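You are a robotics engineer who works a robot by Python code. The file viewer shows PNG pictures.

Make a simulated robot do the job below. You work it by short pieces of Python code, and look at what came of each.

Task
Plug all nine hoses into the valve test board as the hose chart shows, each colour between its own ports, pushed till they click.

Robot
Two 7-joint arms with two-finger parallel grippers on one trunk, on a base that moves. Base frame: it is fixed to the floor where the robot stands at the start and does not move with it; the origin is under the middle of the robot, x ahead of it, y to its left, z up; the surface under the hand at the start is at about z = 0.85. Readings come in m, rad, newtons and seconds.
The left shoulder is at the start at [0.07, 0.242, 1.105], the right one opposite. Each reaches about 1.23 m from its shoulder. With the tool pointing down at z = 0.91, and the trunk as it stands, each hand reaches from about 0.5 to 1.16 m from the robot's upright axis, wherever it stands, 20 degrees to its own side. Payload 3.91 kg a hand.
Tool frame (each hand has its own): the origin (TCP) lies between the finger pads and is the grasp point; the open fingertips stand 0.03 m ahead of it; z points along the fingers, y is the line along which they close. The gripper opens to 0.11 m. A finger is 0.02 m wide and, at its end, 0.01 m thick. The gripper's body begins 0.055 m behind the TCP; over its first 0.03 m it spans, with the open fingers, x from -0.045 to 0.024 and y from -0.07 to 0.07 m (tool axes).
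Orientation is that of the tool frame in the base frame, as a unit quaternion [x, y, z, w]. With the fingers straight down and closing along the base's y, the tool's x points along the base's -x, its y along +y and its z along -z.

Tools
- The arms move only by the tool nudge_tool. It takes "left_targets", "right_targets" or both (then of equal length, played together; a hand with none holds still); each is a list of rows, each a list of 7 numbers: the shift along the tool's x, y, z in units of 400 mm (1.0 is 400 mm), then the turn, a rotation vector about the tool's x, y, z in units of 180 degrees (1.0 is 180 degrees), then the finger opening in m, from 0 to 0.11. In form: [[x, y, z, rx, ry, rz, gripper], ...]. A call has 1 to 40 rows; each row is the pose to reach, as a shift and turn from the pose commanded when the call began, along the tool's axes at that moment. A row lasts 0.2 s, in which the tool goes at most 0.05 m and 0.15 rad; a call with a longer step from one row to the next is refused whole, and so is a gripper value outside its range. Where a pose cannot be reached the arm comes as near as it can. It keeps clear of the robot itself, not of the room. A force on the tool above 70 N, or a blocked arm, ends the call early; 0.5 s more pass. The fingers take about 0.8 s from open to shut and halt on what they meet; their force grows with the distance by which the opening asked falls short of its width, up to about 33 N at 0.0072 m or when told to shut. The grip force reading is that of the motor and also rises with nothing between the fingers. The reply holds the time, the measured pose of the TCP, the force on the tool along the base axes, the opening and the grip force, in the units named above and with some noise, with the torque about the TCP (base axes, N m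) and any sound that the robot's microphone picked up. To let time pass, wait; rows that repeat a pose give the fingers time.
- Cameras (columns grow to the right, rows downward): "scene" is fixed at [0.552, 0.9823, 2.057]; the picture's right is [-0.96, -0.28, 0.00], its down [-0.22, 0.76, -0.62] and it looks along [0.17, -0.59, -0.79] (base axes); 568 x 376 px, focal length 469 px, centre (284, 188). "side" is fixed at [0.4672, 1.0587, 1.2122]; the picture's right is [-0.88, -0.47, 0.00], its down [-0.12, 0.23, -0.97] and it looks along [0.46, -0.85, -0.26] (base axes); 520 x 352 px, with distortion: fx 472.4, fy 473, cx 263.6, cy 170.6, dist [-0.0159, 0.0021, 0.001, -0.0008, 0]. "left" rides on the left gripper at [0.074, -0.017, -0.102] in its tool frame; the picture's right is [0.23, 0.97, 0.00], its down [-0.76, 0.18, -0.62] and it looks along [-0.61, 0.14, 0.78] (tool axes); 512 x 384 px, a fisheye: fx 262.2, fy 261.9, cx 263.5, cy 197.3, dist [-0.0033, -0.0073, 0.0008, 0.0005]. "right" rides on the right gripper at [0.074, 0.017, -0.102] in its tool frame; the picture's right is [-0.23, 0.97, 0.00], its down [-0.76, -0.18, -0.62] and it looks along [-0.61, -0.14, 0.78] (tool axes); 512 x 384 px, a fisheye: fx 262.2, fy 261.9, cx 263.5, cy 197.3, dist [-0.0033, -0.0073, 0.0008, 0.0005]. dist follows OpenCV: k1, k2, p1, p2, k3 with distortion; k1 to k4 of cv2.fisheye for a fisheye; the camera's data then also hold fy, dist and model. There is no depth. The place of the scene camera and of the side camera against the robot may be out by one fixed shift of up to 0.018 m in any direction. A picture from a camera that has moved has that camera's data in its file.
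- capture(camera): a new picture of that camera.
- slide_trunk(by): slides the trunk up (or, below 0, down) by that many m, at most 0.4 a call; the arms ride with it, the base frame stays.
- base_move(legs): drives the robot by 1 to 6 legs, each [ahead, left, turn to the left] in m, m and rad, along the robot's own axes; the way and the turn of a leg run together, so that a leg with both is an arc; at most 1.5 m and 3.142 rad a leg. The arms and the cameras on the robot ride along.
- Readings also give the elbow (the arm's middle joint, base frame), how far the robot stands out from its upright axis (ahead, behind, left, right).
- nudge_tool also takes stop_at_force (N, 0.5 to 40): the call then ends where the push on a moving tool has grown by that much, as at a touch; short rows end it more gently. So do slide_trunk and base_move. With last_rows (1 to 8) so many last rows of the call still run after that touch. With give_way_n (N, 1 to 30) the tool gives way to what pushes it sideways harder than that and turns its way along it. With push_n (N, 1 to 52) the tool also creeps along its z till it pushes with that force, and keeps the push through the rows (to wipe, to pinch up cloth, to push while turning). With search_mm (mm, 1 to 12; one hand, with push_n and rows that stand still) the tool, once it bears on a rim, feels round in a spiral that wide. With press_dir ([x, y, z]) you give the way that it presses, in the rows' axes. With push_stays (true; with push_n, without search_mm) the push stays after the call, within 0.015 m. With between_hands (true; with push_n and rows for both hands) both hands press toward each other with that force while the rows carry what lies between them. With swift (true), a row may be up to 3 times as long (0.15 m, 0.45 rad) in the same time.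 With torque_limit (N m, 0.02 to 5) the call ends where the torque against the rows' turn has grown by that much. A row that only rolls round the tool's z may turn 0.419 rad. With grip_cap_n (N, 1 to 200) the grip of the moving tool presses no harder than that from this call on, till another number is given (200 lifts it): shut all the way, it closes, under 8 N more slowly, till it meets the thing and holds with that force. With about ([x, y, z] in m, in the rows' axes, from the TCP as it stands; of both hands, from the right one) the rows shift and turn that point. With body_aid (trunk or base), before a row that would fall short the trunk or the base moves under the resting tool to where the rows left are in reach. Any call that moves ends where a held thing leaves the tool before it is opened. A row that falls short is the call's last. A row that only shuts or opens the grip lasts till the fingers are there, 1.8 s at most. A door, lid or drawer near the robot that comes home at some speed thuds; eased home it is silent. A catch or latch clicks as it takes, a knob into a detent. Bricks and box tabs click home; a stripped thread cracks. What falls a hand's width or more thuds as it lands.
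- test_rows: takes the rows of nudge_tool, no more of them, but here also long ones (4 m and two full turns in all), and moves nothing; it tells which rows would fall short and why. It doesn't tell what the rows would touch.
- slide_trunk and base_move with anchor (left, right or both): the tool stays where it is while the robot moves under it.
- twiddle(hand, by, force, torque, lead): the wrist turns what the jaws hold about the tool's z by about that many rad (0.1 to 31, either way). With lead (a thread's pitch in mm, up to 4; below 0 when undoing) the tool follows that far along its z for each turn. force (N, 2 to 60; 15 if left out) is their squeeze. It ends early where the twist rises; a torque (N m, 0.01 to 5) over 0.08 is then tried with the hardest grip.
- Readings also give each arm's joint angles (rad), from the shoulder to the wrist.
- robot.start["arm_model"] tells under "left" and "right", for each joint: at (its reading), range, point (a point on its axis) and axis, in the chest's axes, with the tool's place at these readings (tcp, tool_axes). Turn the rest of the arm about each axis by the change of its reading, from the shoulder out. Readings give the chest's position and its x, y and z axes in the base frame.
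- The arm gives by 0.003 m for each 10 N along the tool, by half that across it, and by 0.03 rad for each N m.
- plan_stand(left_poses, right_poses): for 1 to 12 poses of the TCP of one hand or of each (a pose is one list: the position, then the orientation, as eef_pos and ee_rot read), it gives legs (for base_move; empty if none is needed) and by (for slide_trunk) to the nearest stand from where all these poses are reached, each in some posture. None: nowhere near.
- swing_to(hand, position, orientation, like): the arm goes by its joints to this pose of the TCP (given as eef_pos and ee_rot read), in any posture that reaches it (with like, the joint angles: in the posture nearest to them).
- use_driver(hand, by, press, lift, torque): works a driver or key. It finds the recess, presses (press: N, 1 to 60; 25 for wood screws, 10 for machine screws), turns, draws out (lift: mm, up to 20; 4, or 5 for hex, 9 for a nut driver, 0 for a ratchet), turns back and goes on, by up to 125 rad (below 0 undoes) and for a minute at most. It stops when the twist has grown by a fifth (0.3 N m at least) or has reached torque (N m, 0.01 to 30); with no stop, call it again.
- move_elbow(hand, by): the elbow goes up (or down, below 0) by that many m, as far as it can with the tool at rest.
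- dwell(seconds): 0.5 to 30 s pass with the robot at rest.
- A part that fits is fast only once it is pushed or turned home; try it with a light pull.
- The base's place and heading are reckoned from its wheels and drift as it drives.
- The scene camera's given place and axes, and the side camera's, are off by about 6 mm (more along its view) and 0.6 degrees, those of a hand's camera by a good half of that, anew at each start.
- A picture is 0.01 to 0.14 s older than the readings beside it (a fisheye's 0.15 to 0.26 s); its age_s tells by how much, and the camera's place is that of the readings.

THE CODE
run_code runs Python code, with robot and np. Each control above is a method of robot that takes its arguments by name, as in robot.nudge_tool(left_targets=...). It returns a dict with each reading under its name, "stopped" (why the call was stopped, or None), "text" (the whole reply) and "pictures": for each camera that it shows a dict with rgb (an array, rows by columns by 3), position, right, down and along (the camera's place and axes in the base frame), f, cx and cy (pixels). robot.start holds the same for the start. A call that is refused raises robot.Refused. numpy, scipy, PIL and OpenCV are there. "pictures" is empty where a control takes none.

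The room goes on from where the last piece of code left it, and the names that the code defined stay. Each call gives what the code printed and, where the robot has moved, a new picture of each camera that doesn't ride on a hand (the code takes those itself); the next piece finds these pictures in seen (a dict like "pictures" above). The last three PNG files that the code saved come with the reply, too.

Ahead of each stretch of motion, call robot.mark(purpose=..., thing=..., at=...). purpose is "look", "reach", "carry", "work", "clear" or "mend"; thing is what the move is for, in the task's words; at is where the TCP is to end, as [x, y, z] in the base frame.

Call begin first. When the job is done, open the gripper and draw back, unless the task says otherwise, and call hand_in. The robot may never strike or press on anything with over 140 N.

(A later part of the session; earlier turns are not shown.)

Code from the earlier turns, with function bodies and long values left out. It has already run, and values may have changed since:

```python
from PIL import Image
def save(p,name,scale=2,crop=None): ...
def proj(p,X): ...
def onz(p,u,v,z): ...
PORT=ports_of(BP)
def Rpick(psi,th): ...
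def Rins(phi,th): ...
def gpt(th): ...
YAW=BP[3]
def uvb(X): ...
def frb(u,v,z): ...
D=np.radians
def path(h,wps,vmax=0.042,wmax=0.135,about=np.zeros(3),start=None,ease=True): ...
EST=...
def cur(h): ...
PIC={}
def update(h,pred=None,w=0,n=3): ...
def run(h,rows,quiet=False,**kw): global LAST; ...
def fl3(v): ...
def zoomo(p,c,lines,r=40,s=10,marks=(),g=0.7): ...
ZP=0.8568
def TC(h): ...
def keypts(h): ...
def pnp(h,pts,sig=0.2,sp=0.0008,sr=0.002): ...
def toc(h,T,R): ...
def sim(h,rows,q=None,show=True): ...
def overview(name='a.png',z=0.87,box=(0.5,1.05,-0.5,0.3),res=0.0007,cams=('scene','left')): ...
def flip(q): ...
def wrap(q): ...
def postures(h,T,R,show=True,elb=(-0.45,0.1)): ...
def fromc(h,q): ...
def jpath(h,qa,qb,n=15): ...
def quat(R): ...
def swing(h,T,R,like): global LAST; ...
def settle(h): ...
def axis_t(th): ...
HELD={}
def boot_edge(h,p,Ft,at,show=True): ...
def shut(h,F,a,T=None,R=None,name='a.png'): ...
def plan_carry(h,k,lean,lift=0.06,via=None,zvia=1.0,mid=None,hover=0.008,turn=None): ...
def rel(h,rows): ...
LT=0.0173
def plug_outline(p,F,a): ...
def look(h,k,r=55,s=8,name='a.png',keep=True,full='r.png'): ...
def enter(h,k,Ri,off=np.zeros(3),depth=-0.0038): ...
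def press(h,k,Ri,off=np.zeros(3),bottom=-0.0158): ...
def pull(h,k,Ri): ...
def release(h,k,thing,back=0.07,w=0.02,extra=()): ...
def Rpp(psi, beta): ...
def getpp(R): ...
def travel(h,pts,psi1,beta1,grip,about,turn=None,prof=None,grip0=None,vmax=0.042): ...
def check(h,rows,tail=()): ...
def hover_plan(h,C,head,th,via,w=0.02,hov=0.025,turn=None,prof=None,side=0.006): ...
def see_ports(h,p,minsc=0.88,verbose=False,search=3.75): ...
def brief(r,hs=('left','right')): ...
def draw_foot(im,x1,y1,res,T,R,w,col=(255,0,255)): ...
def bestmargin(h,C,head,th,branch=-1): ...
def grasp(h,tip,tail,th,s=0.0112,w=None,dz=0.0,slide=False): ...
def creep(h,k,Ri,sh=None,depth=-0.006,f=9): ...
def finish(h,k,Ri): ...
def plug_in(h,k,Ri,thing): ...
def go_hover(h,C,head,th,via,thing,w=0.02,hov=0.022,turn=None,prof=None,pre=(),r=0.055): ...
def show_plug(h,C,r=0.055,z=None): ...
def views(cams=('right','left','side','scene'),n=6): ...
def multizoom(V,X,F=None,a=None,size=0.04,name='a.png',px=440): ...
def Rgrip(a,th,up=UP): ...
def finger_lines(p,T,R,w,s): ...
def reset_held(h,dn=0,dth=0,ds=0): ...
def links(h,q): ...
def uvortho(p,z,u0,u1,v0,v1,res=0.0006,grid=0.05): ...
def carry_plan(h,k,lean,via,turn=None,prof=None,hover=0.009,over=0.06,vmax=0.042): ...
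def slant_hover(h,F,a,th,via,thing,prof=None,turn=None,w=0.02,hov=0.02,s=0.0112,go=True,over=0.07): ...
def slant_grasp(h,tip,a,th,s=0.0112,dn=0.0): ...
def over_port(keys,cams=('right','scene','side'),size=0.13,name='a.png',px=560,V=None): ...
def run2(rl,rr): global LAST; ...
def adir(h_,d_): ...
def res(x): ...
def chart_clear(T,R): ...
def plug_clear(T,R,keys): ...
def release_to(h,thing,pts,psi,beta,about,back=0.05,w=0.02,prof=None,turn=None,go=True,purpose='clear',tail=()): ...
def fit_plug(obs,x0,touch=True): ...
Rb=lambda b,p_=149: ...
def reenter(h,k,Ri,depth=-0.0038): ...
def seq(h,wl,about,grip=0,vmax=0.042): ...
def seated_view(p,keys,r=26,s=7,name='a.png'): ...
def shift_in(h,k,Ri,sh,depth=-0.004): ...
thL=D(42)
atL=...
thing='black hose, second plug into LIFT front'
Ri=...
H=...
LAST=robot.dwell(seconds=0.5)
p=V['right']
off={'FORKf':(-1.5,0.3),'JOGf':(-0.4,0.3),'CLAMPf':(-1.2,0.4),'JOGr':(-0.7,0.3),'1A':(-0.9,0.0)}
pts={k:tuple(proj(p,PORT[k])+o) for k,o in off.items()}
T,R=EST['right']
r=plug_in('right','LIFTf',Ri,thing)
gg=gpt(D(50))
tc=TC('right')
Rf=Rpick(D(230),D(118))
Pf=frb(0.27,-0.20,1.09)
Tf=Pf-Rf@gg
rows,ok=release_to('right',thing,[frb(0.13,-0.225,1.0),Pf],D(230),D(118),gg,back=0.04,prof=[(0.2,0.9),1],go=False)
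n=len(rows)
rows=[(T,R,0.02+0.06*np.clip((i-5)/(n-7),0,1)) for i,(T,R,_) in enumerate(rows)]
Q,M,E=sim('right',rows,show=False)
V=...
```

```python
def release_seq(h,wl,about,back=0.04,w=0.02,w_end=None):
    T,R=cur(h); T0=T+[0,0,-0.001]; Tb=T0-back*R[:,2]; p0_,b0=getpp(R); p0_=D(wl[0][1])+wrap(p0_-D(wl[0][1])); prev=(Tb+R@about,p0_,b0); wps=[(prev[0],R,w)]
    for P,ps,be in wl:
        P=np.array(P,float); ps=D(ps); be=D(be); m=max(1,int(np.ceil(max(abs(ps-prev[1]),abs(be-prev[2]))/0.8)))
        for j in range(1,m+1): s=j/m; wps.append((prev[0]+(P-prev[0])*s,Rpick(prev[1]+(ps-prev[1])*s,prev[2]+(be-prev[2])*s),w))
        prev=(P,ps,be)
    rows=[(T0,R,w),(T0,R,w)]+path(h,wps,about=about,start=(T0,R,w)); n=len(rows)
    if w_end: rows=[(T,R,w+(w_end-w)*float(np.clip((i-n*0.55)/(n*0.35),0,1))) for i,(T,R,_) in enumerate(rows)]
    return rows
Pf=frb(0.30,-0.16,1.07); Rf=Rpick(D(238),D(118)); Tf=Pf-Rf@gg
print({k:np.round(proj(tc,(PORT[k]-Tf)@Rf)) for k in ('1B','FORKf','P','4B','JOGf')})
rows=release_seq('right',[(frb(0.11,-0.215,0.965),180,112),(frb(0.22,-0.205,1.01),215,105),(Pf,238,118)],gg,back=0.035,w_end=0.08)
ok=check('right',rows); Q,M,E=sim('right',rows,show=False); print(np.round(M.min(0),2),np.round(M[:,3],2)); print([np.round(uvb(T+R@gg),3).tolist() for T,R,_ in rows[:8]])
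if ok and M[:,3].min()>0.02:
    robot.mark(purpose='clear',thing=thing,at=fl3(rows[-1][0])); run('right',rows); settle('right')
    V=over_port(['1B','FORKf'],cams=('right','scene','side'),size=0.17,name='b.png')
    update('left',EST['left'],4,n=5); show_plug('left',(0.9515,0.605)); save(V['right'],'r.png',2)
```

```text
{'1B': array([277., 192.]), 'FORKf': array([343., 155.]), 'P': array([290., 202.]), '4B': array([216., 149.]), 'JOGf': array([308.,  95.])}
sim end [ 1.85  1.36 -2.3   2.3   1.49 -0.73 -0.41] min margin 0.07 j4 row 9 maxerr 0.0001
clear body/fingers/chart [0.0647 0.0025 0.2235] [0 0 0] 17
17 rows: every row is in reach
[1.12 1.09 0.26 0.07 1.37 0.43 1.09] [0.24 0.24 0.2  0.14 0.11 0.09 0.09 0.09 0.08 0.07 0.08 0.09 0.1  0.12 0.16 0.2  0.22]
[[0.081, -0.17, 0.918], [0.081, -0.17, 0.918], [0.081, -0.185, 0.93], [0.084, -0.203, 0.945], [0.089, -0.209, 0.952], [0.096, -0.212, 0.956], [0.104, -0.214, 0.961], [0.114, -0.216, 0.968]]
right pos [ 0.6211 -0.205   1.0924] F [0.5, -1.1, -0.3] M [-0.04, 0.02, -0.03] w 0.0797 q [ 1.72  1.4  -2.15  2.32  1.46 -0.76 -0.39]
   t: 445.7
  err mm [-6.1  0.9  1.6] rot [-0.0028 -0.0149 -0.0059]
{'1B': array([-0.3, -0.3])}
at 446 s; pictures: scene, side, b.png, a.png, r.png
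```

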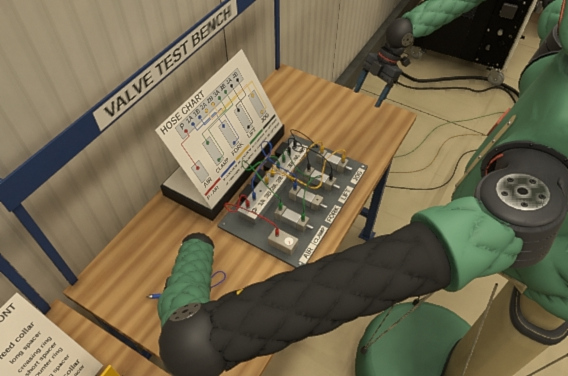

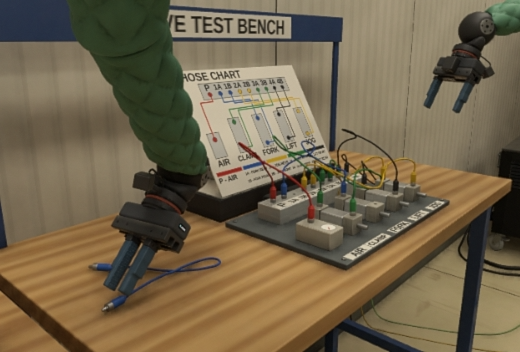

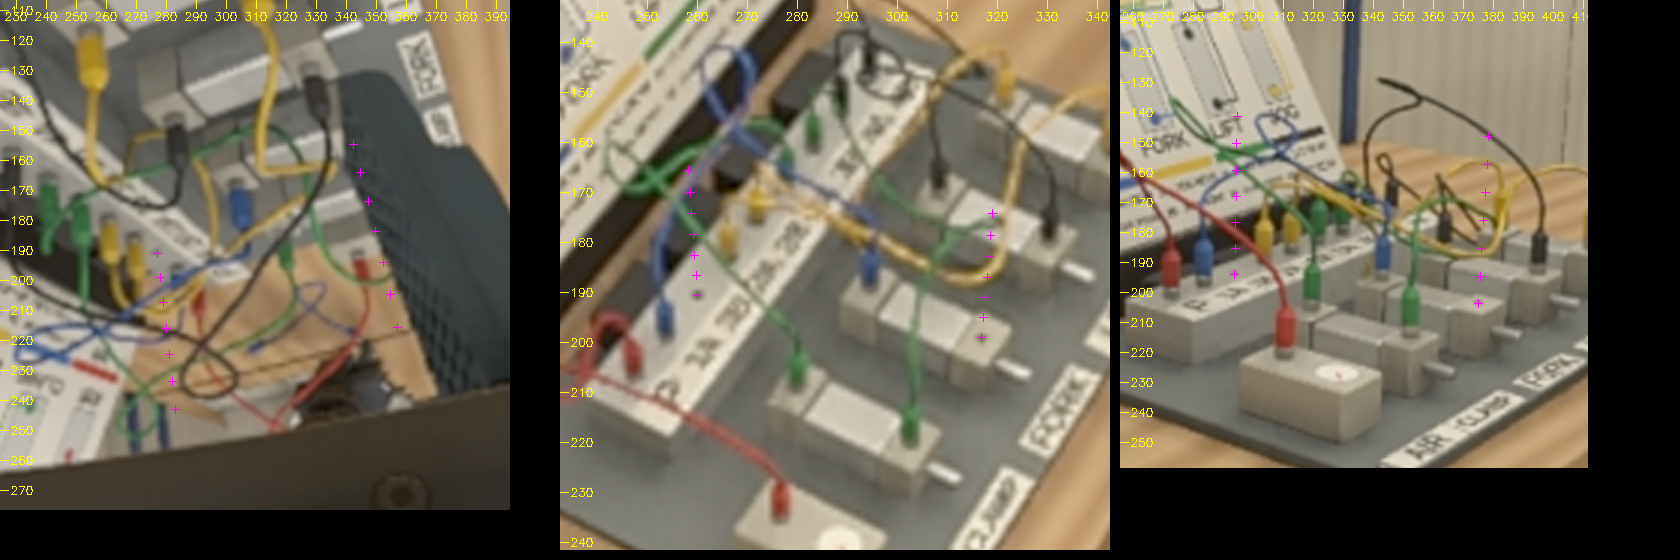

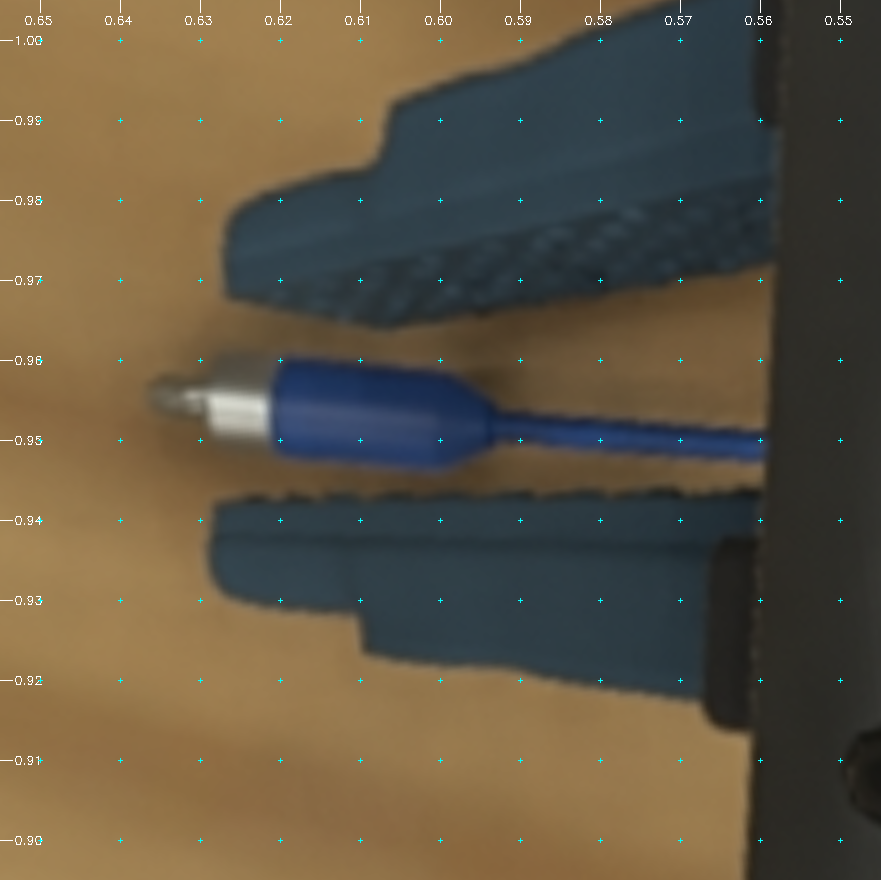

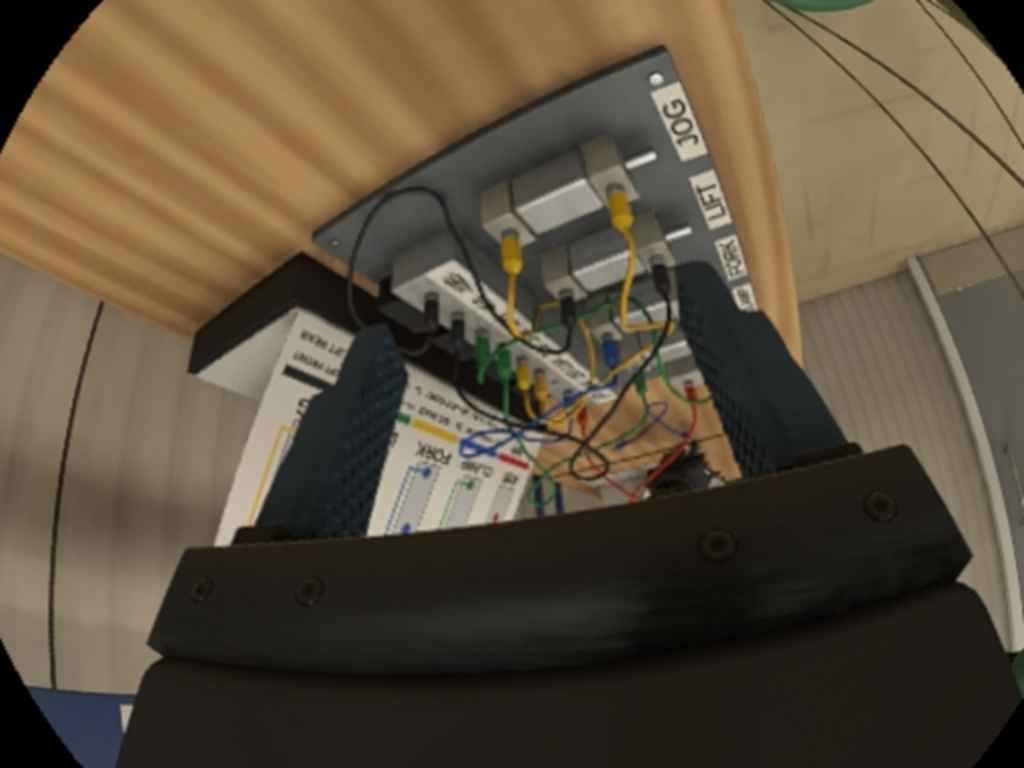

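```python
thing='blue hose 1B-FORK front, first plug'
robot.mark(purpose='reach',thing=thing,at=fl3(atL))
H=grasp('left',(0.9555,0.6368),(0.9519,0.5933),thL); print(H)
if H:
    T,R=cur('left'); p0=T+R@H['tip']; bI=np.degrees(H['th'])+90; lean=2; pI=np.degrees(YAW)+180+lean; Ri=Rins(YAW+D(lean),H['th']); X=PORT['1B']
    wl=[(p0+[0,0,0.04],88,45),(frb(-0.49,-0.04,1.09),120,62),(frb(-0.41,-0.02,1.28),170,80),(frb(-0.345,-0.01,1.20),203,84),(frb(-0.25,-0.02,1.10),195,100),(frb(-0.085,-0.04,1.06),pI+2,bI-2),(frb(-0.068,-0.035,0.935),pI,bI),(X+[0,0,0.016],pI,bI),(X+[0,0,0.010],pI,bI)]
    rows=seq('left',wl,H['tip']); ok=check('left',rows); Q,M,E=sim('left',rows,show=False); print(np.round(M.min(0),2),M.argmin(0))
    Te=X+[0,0,-0.012]-Ri@H['tip']; print(plug_clear(Te,Ri,['CLAMPr','FORKr','CLAMPf']),np.round([uvb(Te+Ri@k) for k in keypts('left')[8:12]],3).tolist())
```

```text
len 0.043648711321183344 head 85.2690613762207
left pos [0.951  0.5953 0.878 ] F [-0.4, 0.0, -0.2] M [-0.01, 0.01, -0.03] w 0.0195 q [ 1.4   0.91 -2.2   1.66  0.94 -1.59 -0.37]
   t: 447.7
  err mm [-0.2  2.7 -0.1] rot [ 0.0041 -0.0042 -0.0046]
{}
left to go mm [-0.  -0.9  0. ]
left pos [0.9505 0.5952 0.8778] F [-0.5, 0.6, 0.0] M [0.0, -0.03, 0.02] w 0.0119 q [ 1.4   0.91 -2.2   1.66  0.94 -1.59 -0.37]
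   t: 448.3
  err mm [-0.6  1.8 -0.3] rot [ 0.003  -0.0024 -0.0031]
{}
ds -0.0018 axis over low corner 0.0063 edge ahead of low corner 0.0079
{'Ft': array([0.0004, 0.    , 0.0316]), 'at': array([0.6673, 0.    , 0.7448]), 'th': np.float64(0.7305121282844131), 'tip': array([0.012 , 0.    , 0.0445])}
sim end [ 1.38  0.56 -2.09  2.02  0.34 -1.28  1.94] min margin 0.23 j6 row 7 maxerr 0.0001
clear body/fingers/chart [0.0534 0.0201 0.0825] [ 0 31 31] 32
32 rows: every row is in reach
[1.17 0.96 0.38 0.26 1.06 0.23 1.04] [13 31  0 26 13  7 29]
{'CLAMPr': 0.021, 'FORKr': 0.022, 'CLAMPf': 0.078} [[-0.029, -0.168, 0.937], [-0.069, -0.17, 0.937], [-0.03, -0.136, 0.939], [-0.07, -0.138, 0.939]]
at 448 s; pictures: scene, side, b.png, a.png
```

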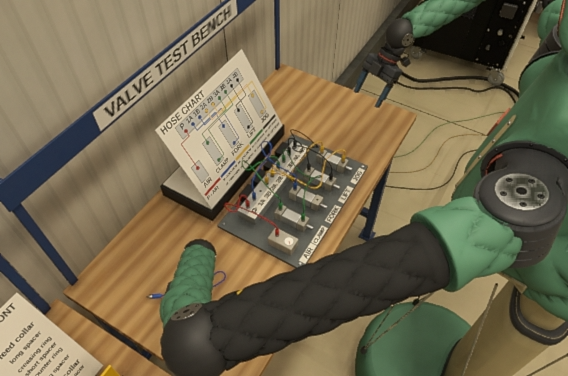

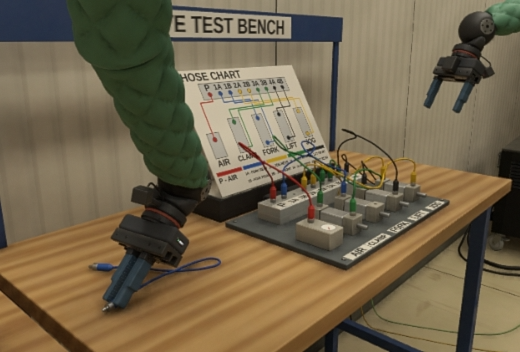

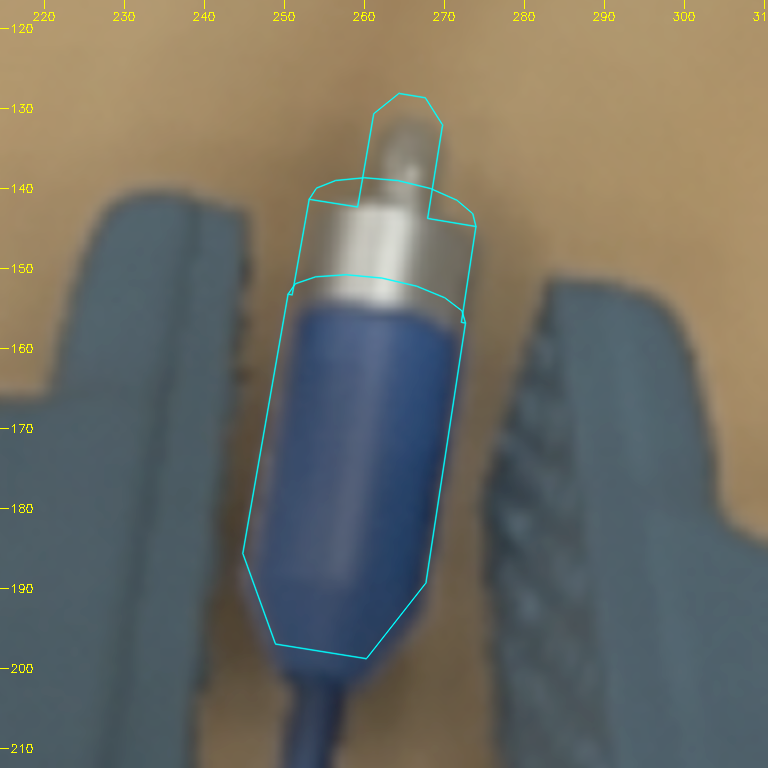

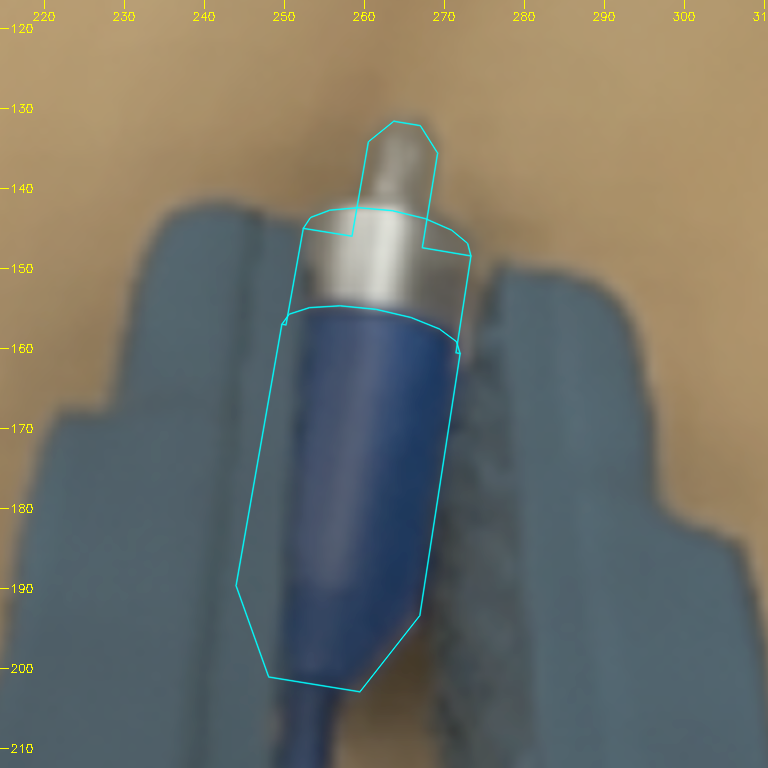

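```python
thing='blue hose, first plug into 1B'
robot.mark(purpose='carry',thing=thing,at=fl3(rows[-1][0])); run('left',rows); settle('left'); look('left','1B')
V=views(); T,R=EST['left']; H=HELD['left']
multizoom(V,PORT['1B']+[0,0,0.01],T+R@H['Ft'],R@H['at'],size=0.03,name='b.png')
```

```text
left pos [0.8603 0.1371 0.9486] F [0.0, 0.9, -0.3] M [0.01, -0.01, -0.02] w 0.0119 q [ 1.38  0.57 -2.08  2.03  0.34 -1.28  1.94]
   t: 455.3
  err mm [-2.4  1.2  0.3] rot [0.0006 0.0011 0.0002]
{'1B': array([0.2, 1.1])}
{'1B': array([0.2, 1.1])}
tip mm [-1.6  0.9 10.2]
at 457 s; pictures: scene, side, a.png, r.png, b.png
```

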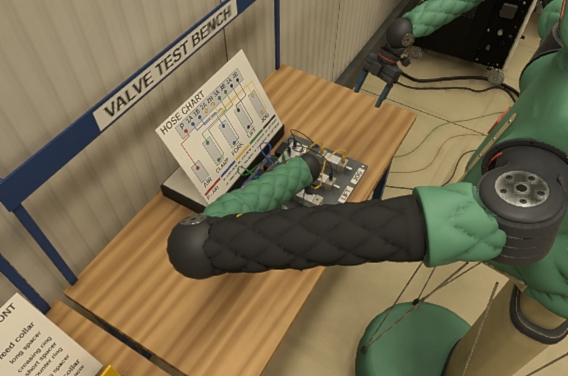

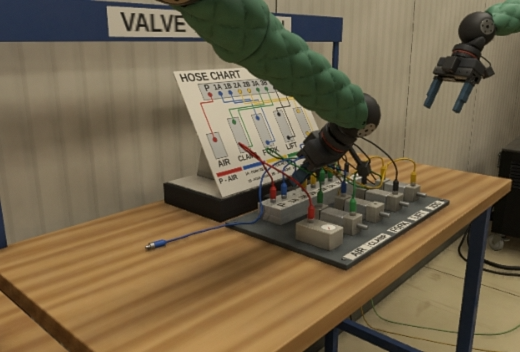

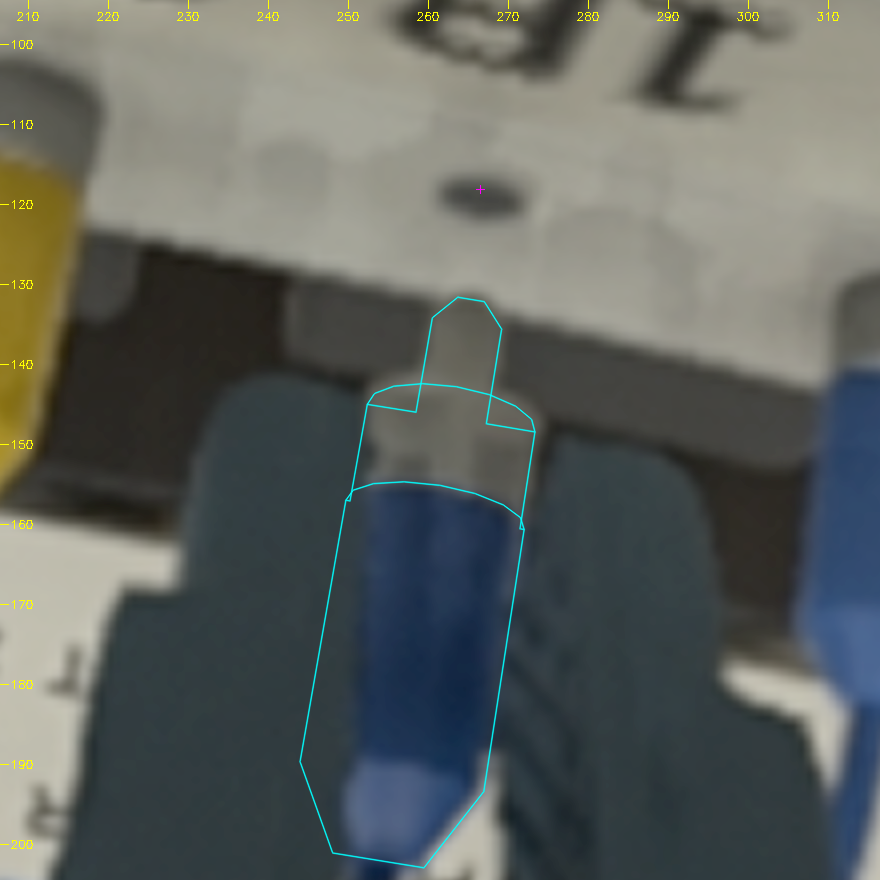

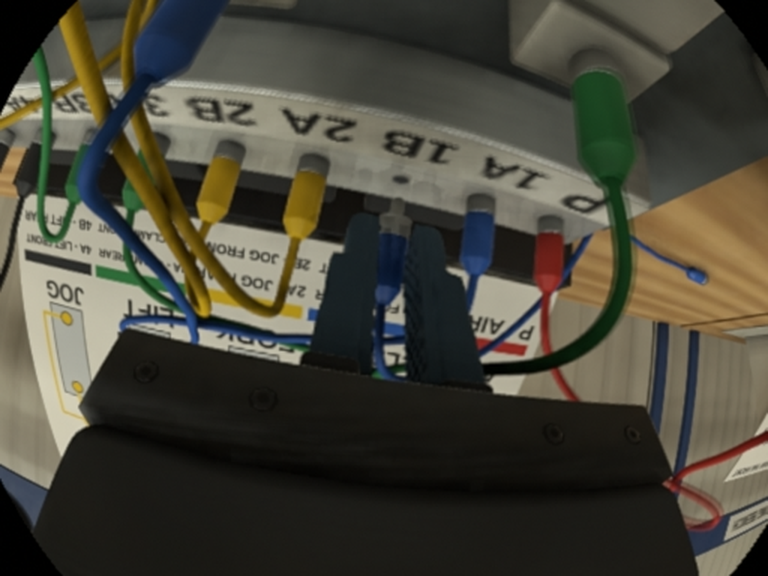

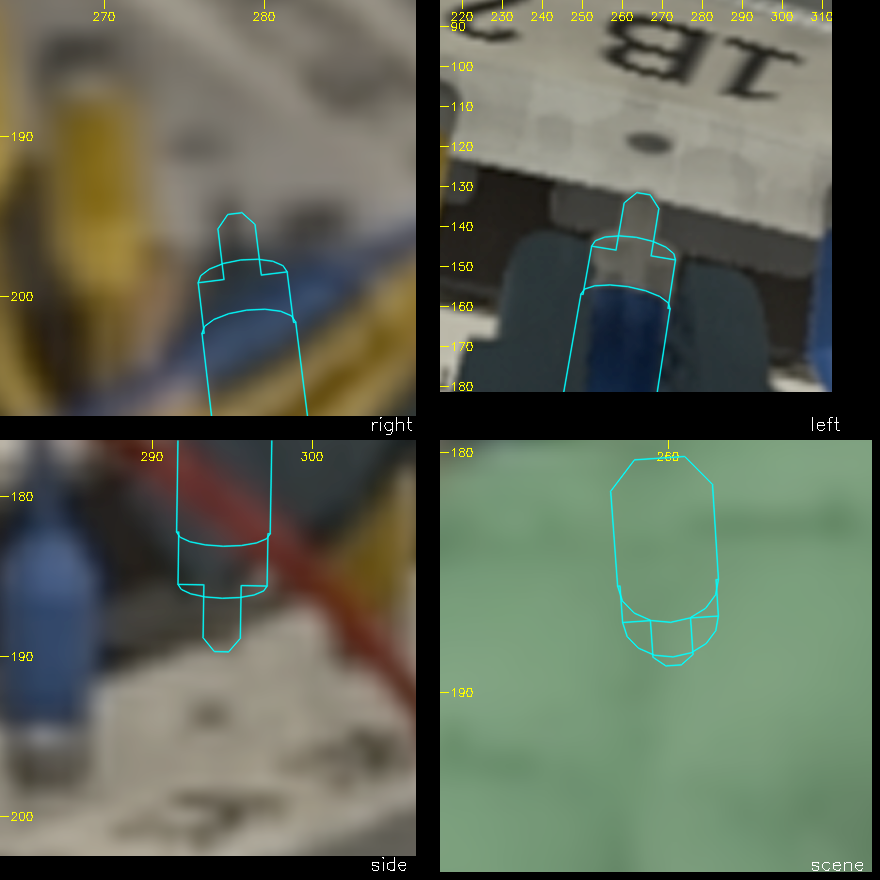

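```python
pts=see_ports('left',PIC['left']); EST['left']=pnp('left',pts); T,R=EST['left']; print(np.round((T+R@H['tip']-PORT['1B'])*1e3,1))
r=plug_in('left','1B',Ri,thing); print(r)
if r:
    release('left','1B',thing,back=0.07)
    V=views(); save(V['left'],'r.png',1.5)
    X0=onz(V['side'],157,244,ZP); print(uvb(X0)); multizoom(V,X0,size=0.045,name='b.png')
```

```text
{'1B': array([0.2, 1.1])}
pnp n 1 d mm [-0.3 -0.2 -0.6] rot [-0.      0.0002 -0.    ] rms 0.02 max 0.02
[-1.9  0.6  9.6]
left pos [0.863  0.136  0.9372] F [-2.9, 1.5, 0.8] M [0.04, 0.1, 0.04] w 0.0119 q [ 1.36  0.56 -2.08  2.    0.33 -1.27  1.94]
   t: 459.1 ; stopped in row 8 (left hand): the force on the tool changed by as much as was asked; the commanded pose now lies on the row's line, as far along as the tool got
  err mm [0.2 0.  2.1] rot [0.0043 0.0044 0.0012]
{}
tip mm [ 0.   0.2 -1.8]
left pos [0.8634 0.1353 0.9364] F [-1.7, 1.3, 6.0] M [0.04, -0.01, 0.02] w 0.0119 q [ 1.35  0.56 -2.08  2.    0.31 -1.28  1.95]
   t: 461.9
  err mm [ 0.8 -0.2  3.3] rot [-0.0018 -0.0075  0.0014]
{}
tip mm [ 0.5  0.4 -2.4]
NOT IN HOLE
False
at 462 s; pictures: scene, side, a.png
```

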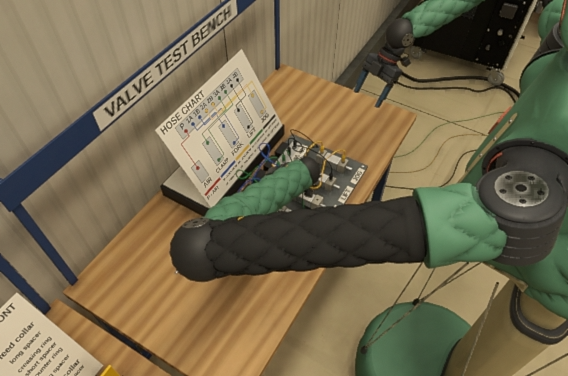

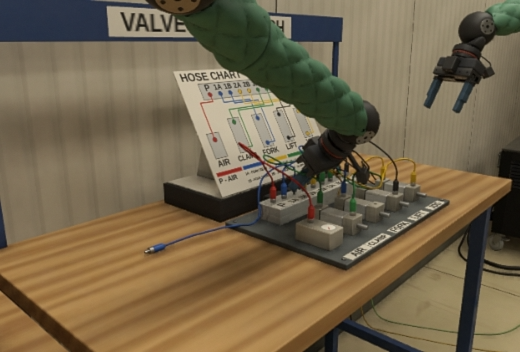

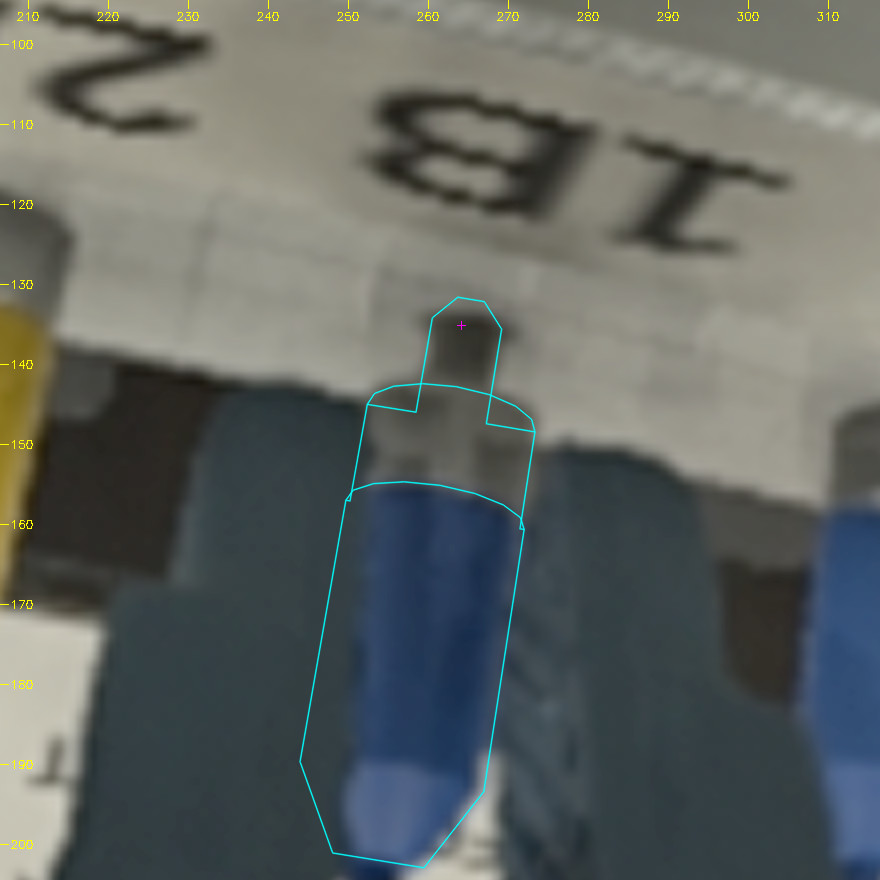

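```python
r=finish('left','1B',Ri); print(r)
if r:
    release('left','1B',thing,back=0.07)
    V=views(); save(V['left'],'r.png',1.5)
    X0=onz(V['side'],157,247,ZP); print(uvb(X0)); multizoom(V,X0,size=0.045,name='b.png')
```

```text
left pos [0.8617 0.1364 0.9301] F [-2.3, 3.8, 25.9] M [0.05, -0.38, 0.05] w 0.0119 q [ 1.34  0.56 -2.08  1.99  0.29 -1.27  1.94]
   t: 463.5 ; heard: snap
  err mm [-0.1  0.1  6.4] rot [-0.0037 -0.0145 -0.0047]
{}
tip mm [ 0.6  0.5 -9.1]
left pos [0.8636 0.1369 0.9307] F [1.7, -3.5, -8.6] M [-0.11, 0.13, -0.06] w 0.0119 q [ 1.35  0.57 -2.09  2.    0.31 -1.25  1.94]
   t: 464.4
  err mm [ 0.9  0.3 -5. ] rot [-0.0031  0.0064 -0.0096]
{}
tip mm [ 0.7  0.6 -8.6]
HOLDS 1B
True
left pos [0.8145 0.145  0.9836] F [0.4, -0.4, 0.4] M [-0.01, 0.01, 0.0] w 0.0194 q [ 1.38  0.6  -2.07  2.15  0.34 -1.38  1.96]
   t: 467.5
  err mm [-3.1 -1.8  0.6] rot [ 0.0006 -0.0043  0.0067]
{}
[-0.3952  0.0683  0.8571]
at 468 s; pictures: scene, side, a.png, r.png, b.png
```

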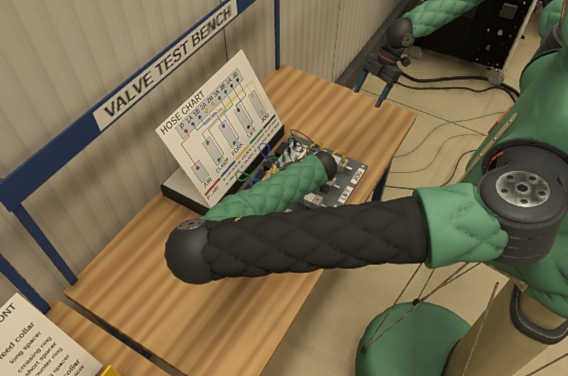

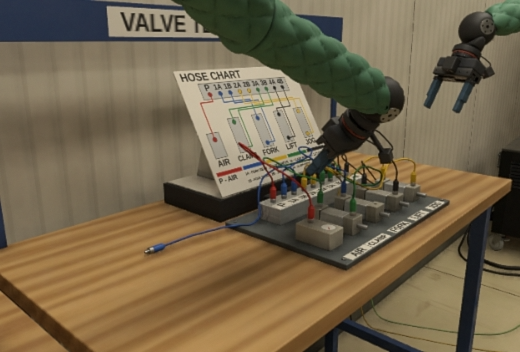

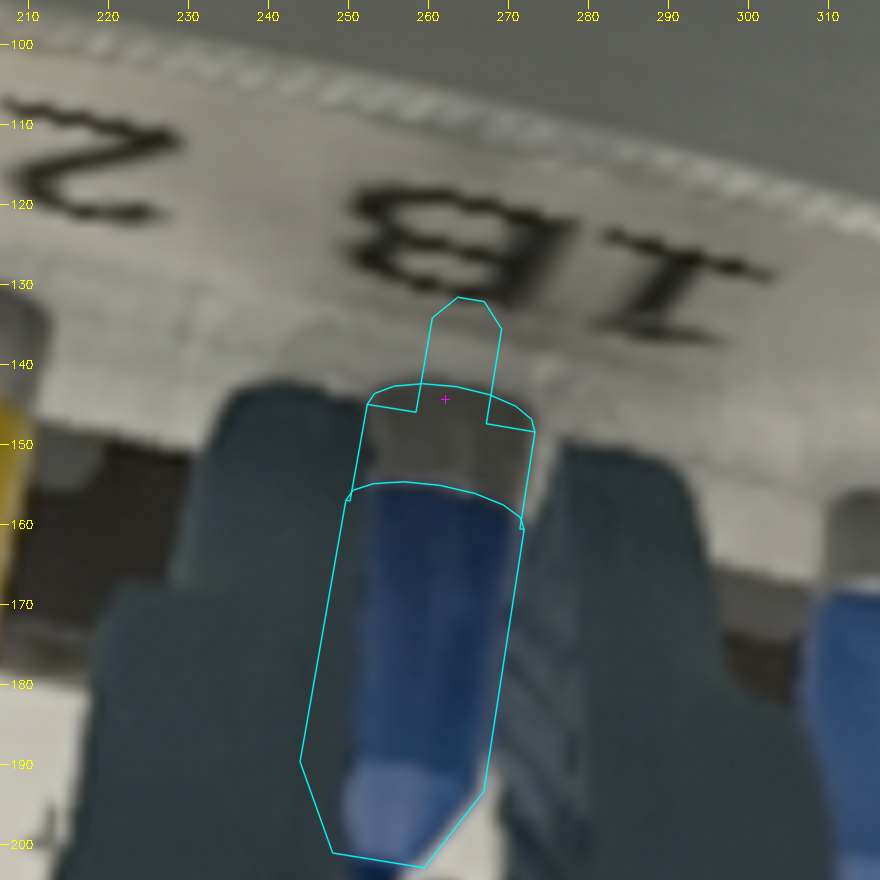

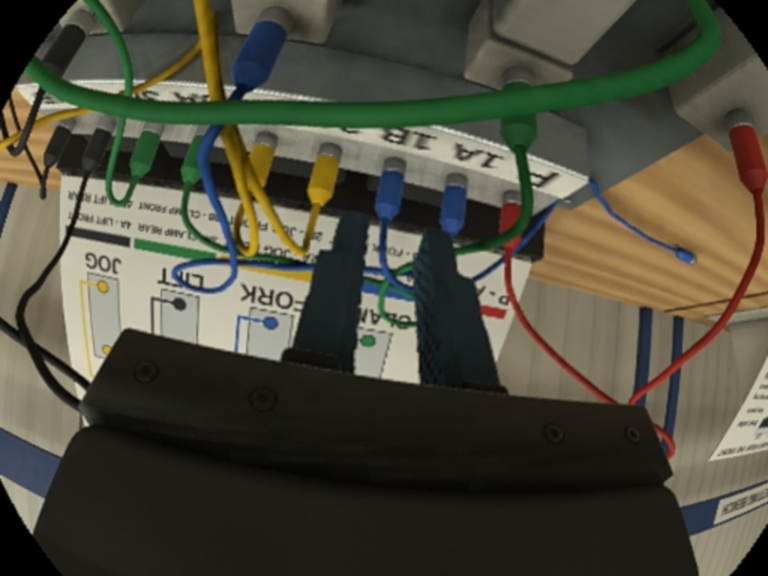

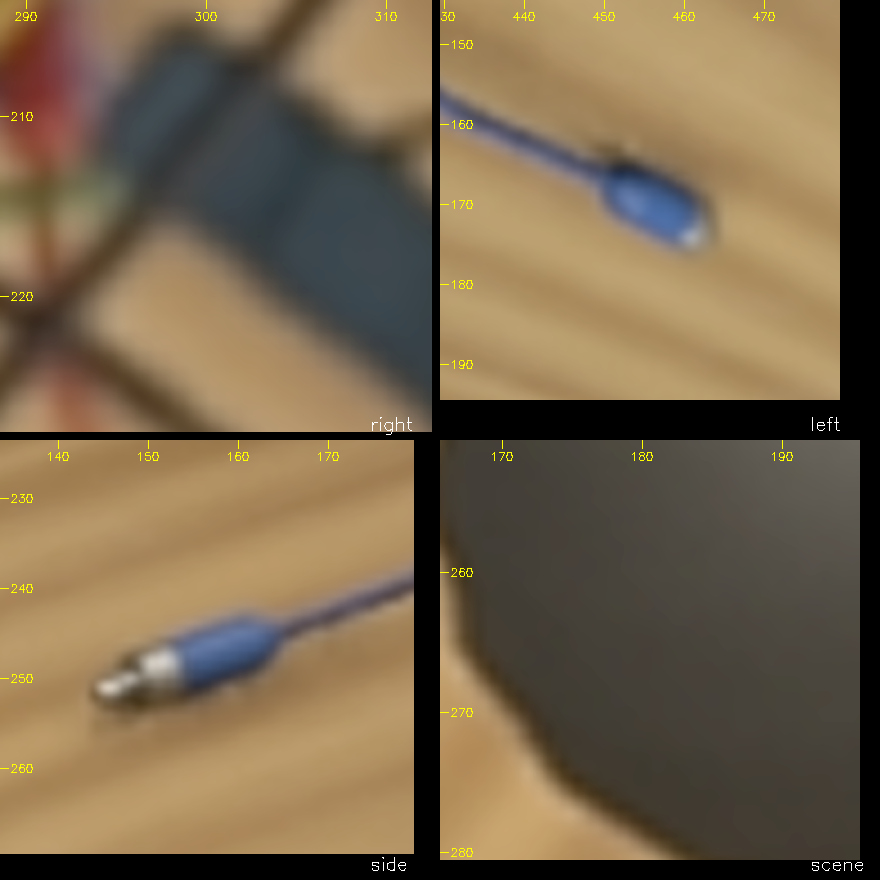

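```python
obs=[(V['side'],0,143.7,251.7,0.5),(V['side'],0.0432,165.2,244.8,0.6),(V['left'],0.0432,449.7,167,0.8),(V['left'],0.0173,459.5,172.3,1.2)]
tip,a,x=fit_plug(obs,np.r_[X0,D(72),D(0)]); F=tip-LT*a; hdL=np.degrees(x[3]); CL=F-0.006*a
thing='blue hose 1B-FORK front, second plug'
th=D(48); gg=gpt(th); T,R=cur('left'); p0=T+R@gg; print(uvb(p0))
via=[p0+[0,0,0.08],frb(-0.22,-0.03,1.11),frb(-0.38,0.05,1.05)]; pf=[(0,0.08),0.5,0.93,1,1]
rows,ok,at_=hover_plan('left',CL[:2],hdL,th,via,prof=pf,hov=0.022)
Q,M,E=sim('left',rows,show=False); print(np.round(M.min(0),2),np.round([uvb(x_) for x_ in links('left',Q[-1])[5:]],3).tolist())
if ok and M.min()>0.04: go_hover('left',CL[:2],hdL,th,via,thing,prof=pf)
```

```text
tip [-0.4224  0.0704  0.8566] tail [-0.3795  0.0658  0.8567] head/dip [70.   0.1] res [ 0.7 -0.3 -0.8  0.3  0.8  0.4 -1.1 -0.5 -0.1]
[-0.0694 -0.0472  0.9672]
yaw -98 pitch -84
sim end [ 1.57  0.54 -2.46  1.54  1.14 -1.32 -0.42] min margin 0.11 j3 row 23 maxerr 0.0001
clear body/fingers/chart [0.0632 0.0235 0.0367] [22 22 22] 23
24 rows: every row is in reach
[1.09 0.96 0.11 0.29 1.29 0.55 1.07] [[-0.26, 0.053, 1.044], [-0.296, 0.057, 1.003], [-0.386, 0.066, 0.902]]
yaw -98 pitch -84
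sim end [ 1.57  0.54 -2.46  1.54  1.14 -1.32 -0.42] min margin 0.11 j3 row 23 maxerr 0.0001
clear body/fingers/chart [0.0632 0.0235 0.0367] [22 22 22] 23
24 rows: every row is in reach
left pos [1.0261 0.4215 0.9036] F [0.2, -0.2, 0.0] M [0.01, -0.03, 0.01] w 0.0194 q [ 1.43  0.69 -2.14  1.58  0.97 -1.52 -0.54]
   t: 472.6
  err mm [3.  1.2 0.8] rot [0.0025 0.0036 0.0001]
{}
at 473 s; pictures: scene, side, a.png, r.png
```

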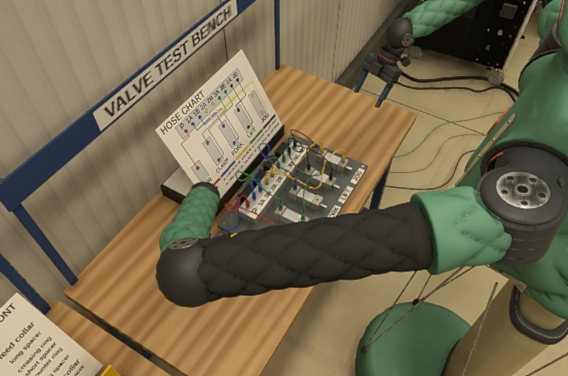

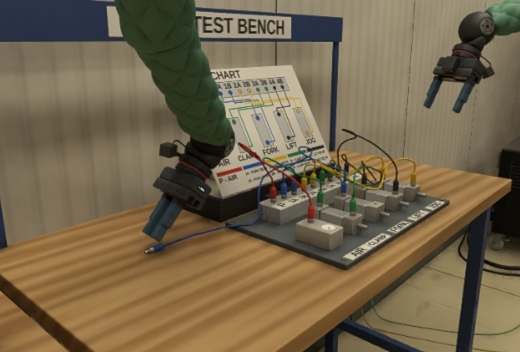

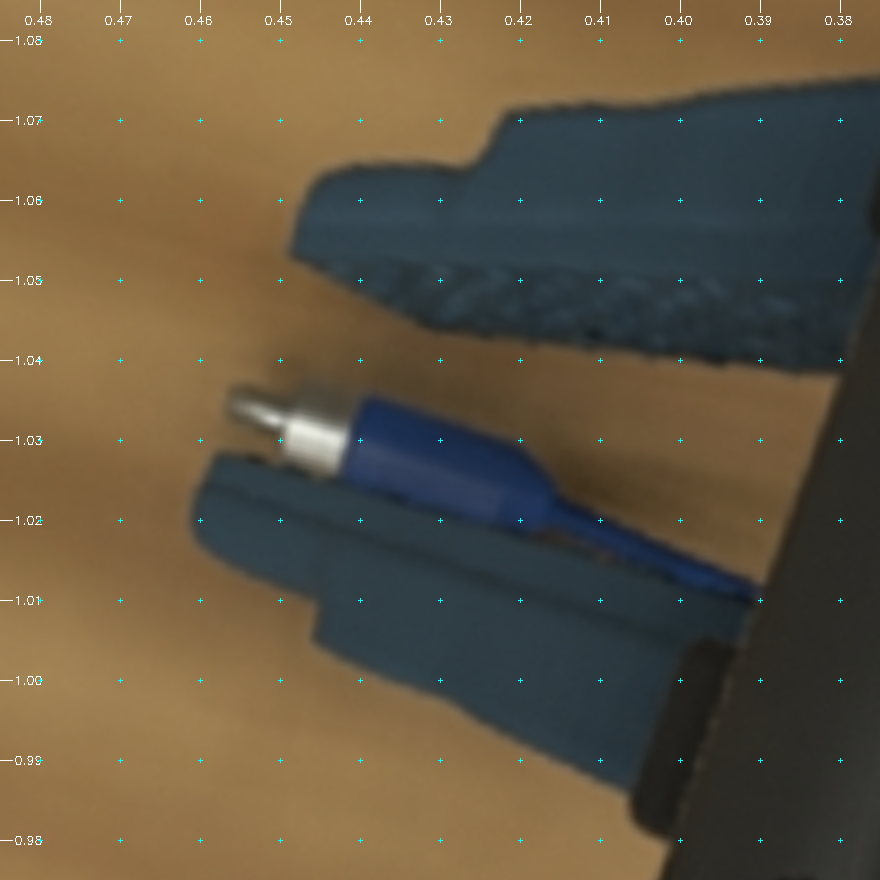

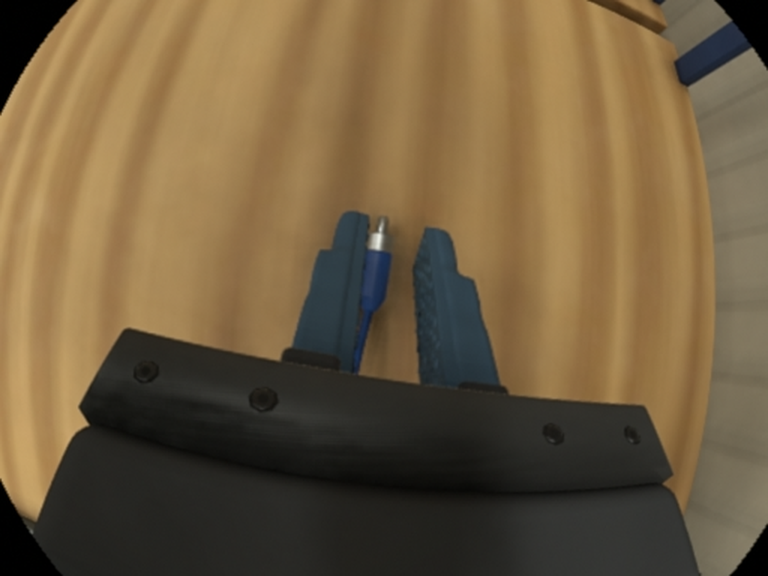

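```python
H=grasp('left',(1.0348,0.4568),(1.0213,0.4155),th); print(H)
V=over_port(['FORKf'],cams=('right','scene','side'),size=0.24,name='r.png',px=700)
```

```text
len 0.043450431528351895 head 71.89864728813373
left pos [1.0211 0.4165 0.8802] F [0.3, -0.1, 0.5] M [-0.01, -0.01, 0.01] w 0.0194 q [ 1.39  0.67 -2.13  1.54  0.98 -1.52 -0.51]
   t: 473.9
  err mm [-0.7 -1.1  0.2] rot [-0.0038  0.0015 -0.0033]
{}
left to go mm [ 0.2  0.4 -0. ]
left pos [1.0211 0.4166 0.8806] F [-0.4, -0.4, 1.2] M [-0.04, 0.02, 0.0] w 0.0116 q [ 1.39  0.67 -2.13  1.55  0.97 -1.52 -0.51]
   t: 474.8
  err mm [-0.9  0.1  1.2] rot [-0.0007 -0.0032 -0.0038]
{}
ds -0.0003 axis over low corner 0.0058 edge ahead of low corner 0.0114
{'Ft': array([0.0029, 0.    , 0.0333]), 'at': array([0.744 , 0.    , 0.6682]), 'th': np.float64(0.8390115849285441), 'tip': array([0.0157, 0.    , 0.0449])}
at 475 s; pictures: scene, side, b.png, a.png
```

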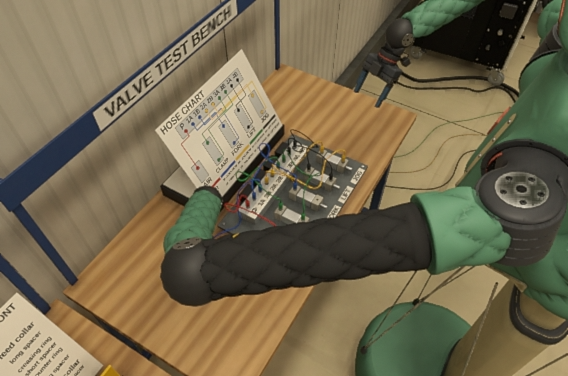

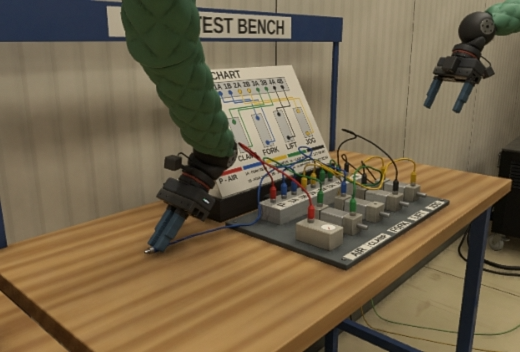

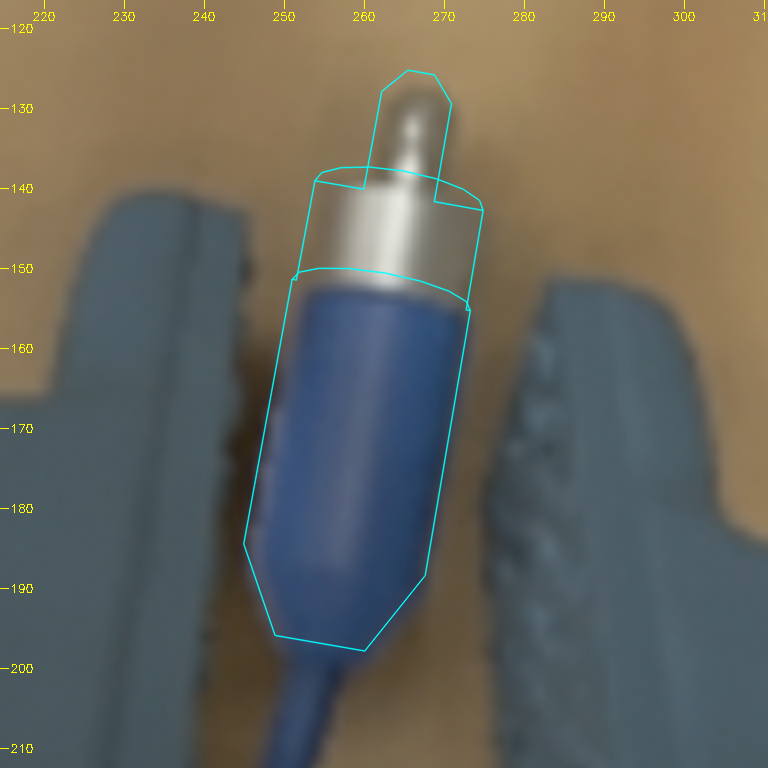

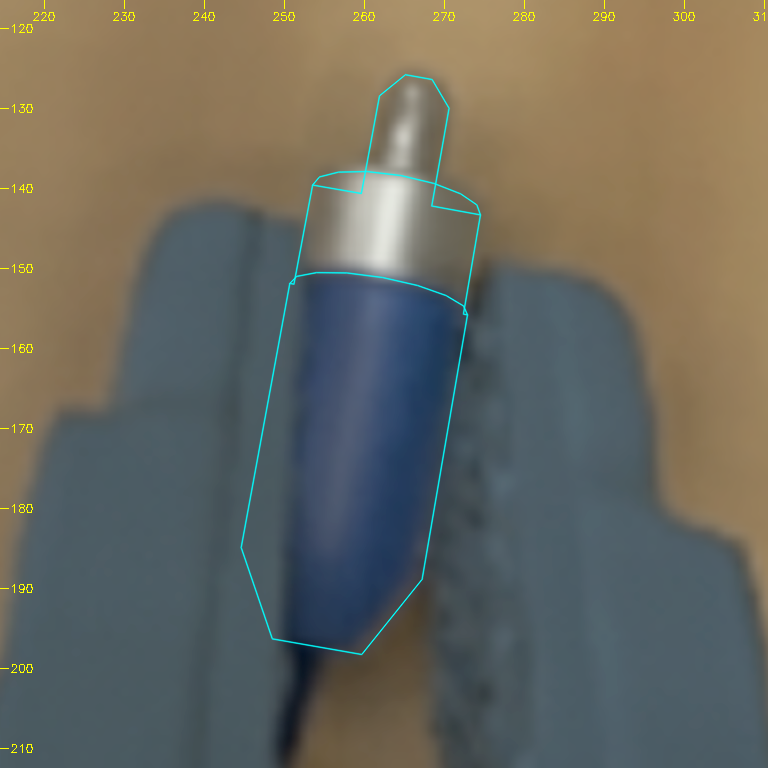

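```python
Xc=frb(-0.09,-0.04,0.95)
for c,nm in (('scene','a.png'),('side','b.png'),('right','c.png')):
    p=V[c]; r=int(0.19*p['f']/np.linalg.norm(Xc-p['position'])); s=max(1,860//(2*r))
    Image.fromarray(zoomo(p,proj(p,Xc),[],r=r,s=s,marks=[proj(p,PORT['FORKf']+[0,0,z]) for z in np.arange(0,0.121,0.02)])).save(nm)
```

```text
at 475 s; pictures: a.png, b.png, c.png
```

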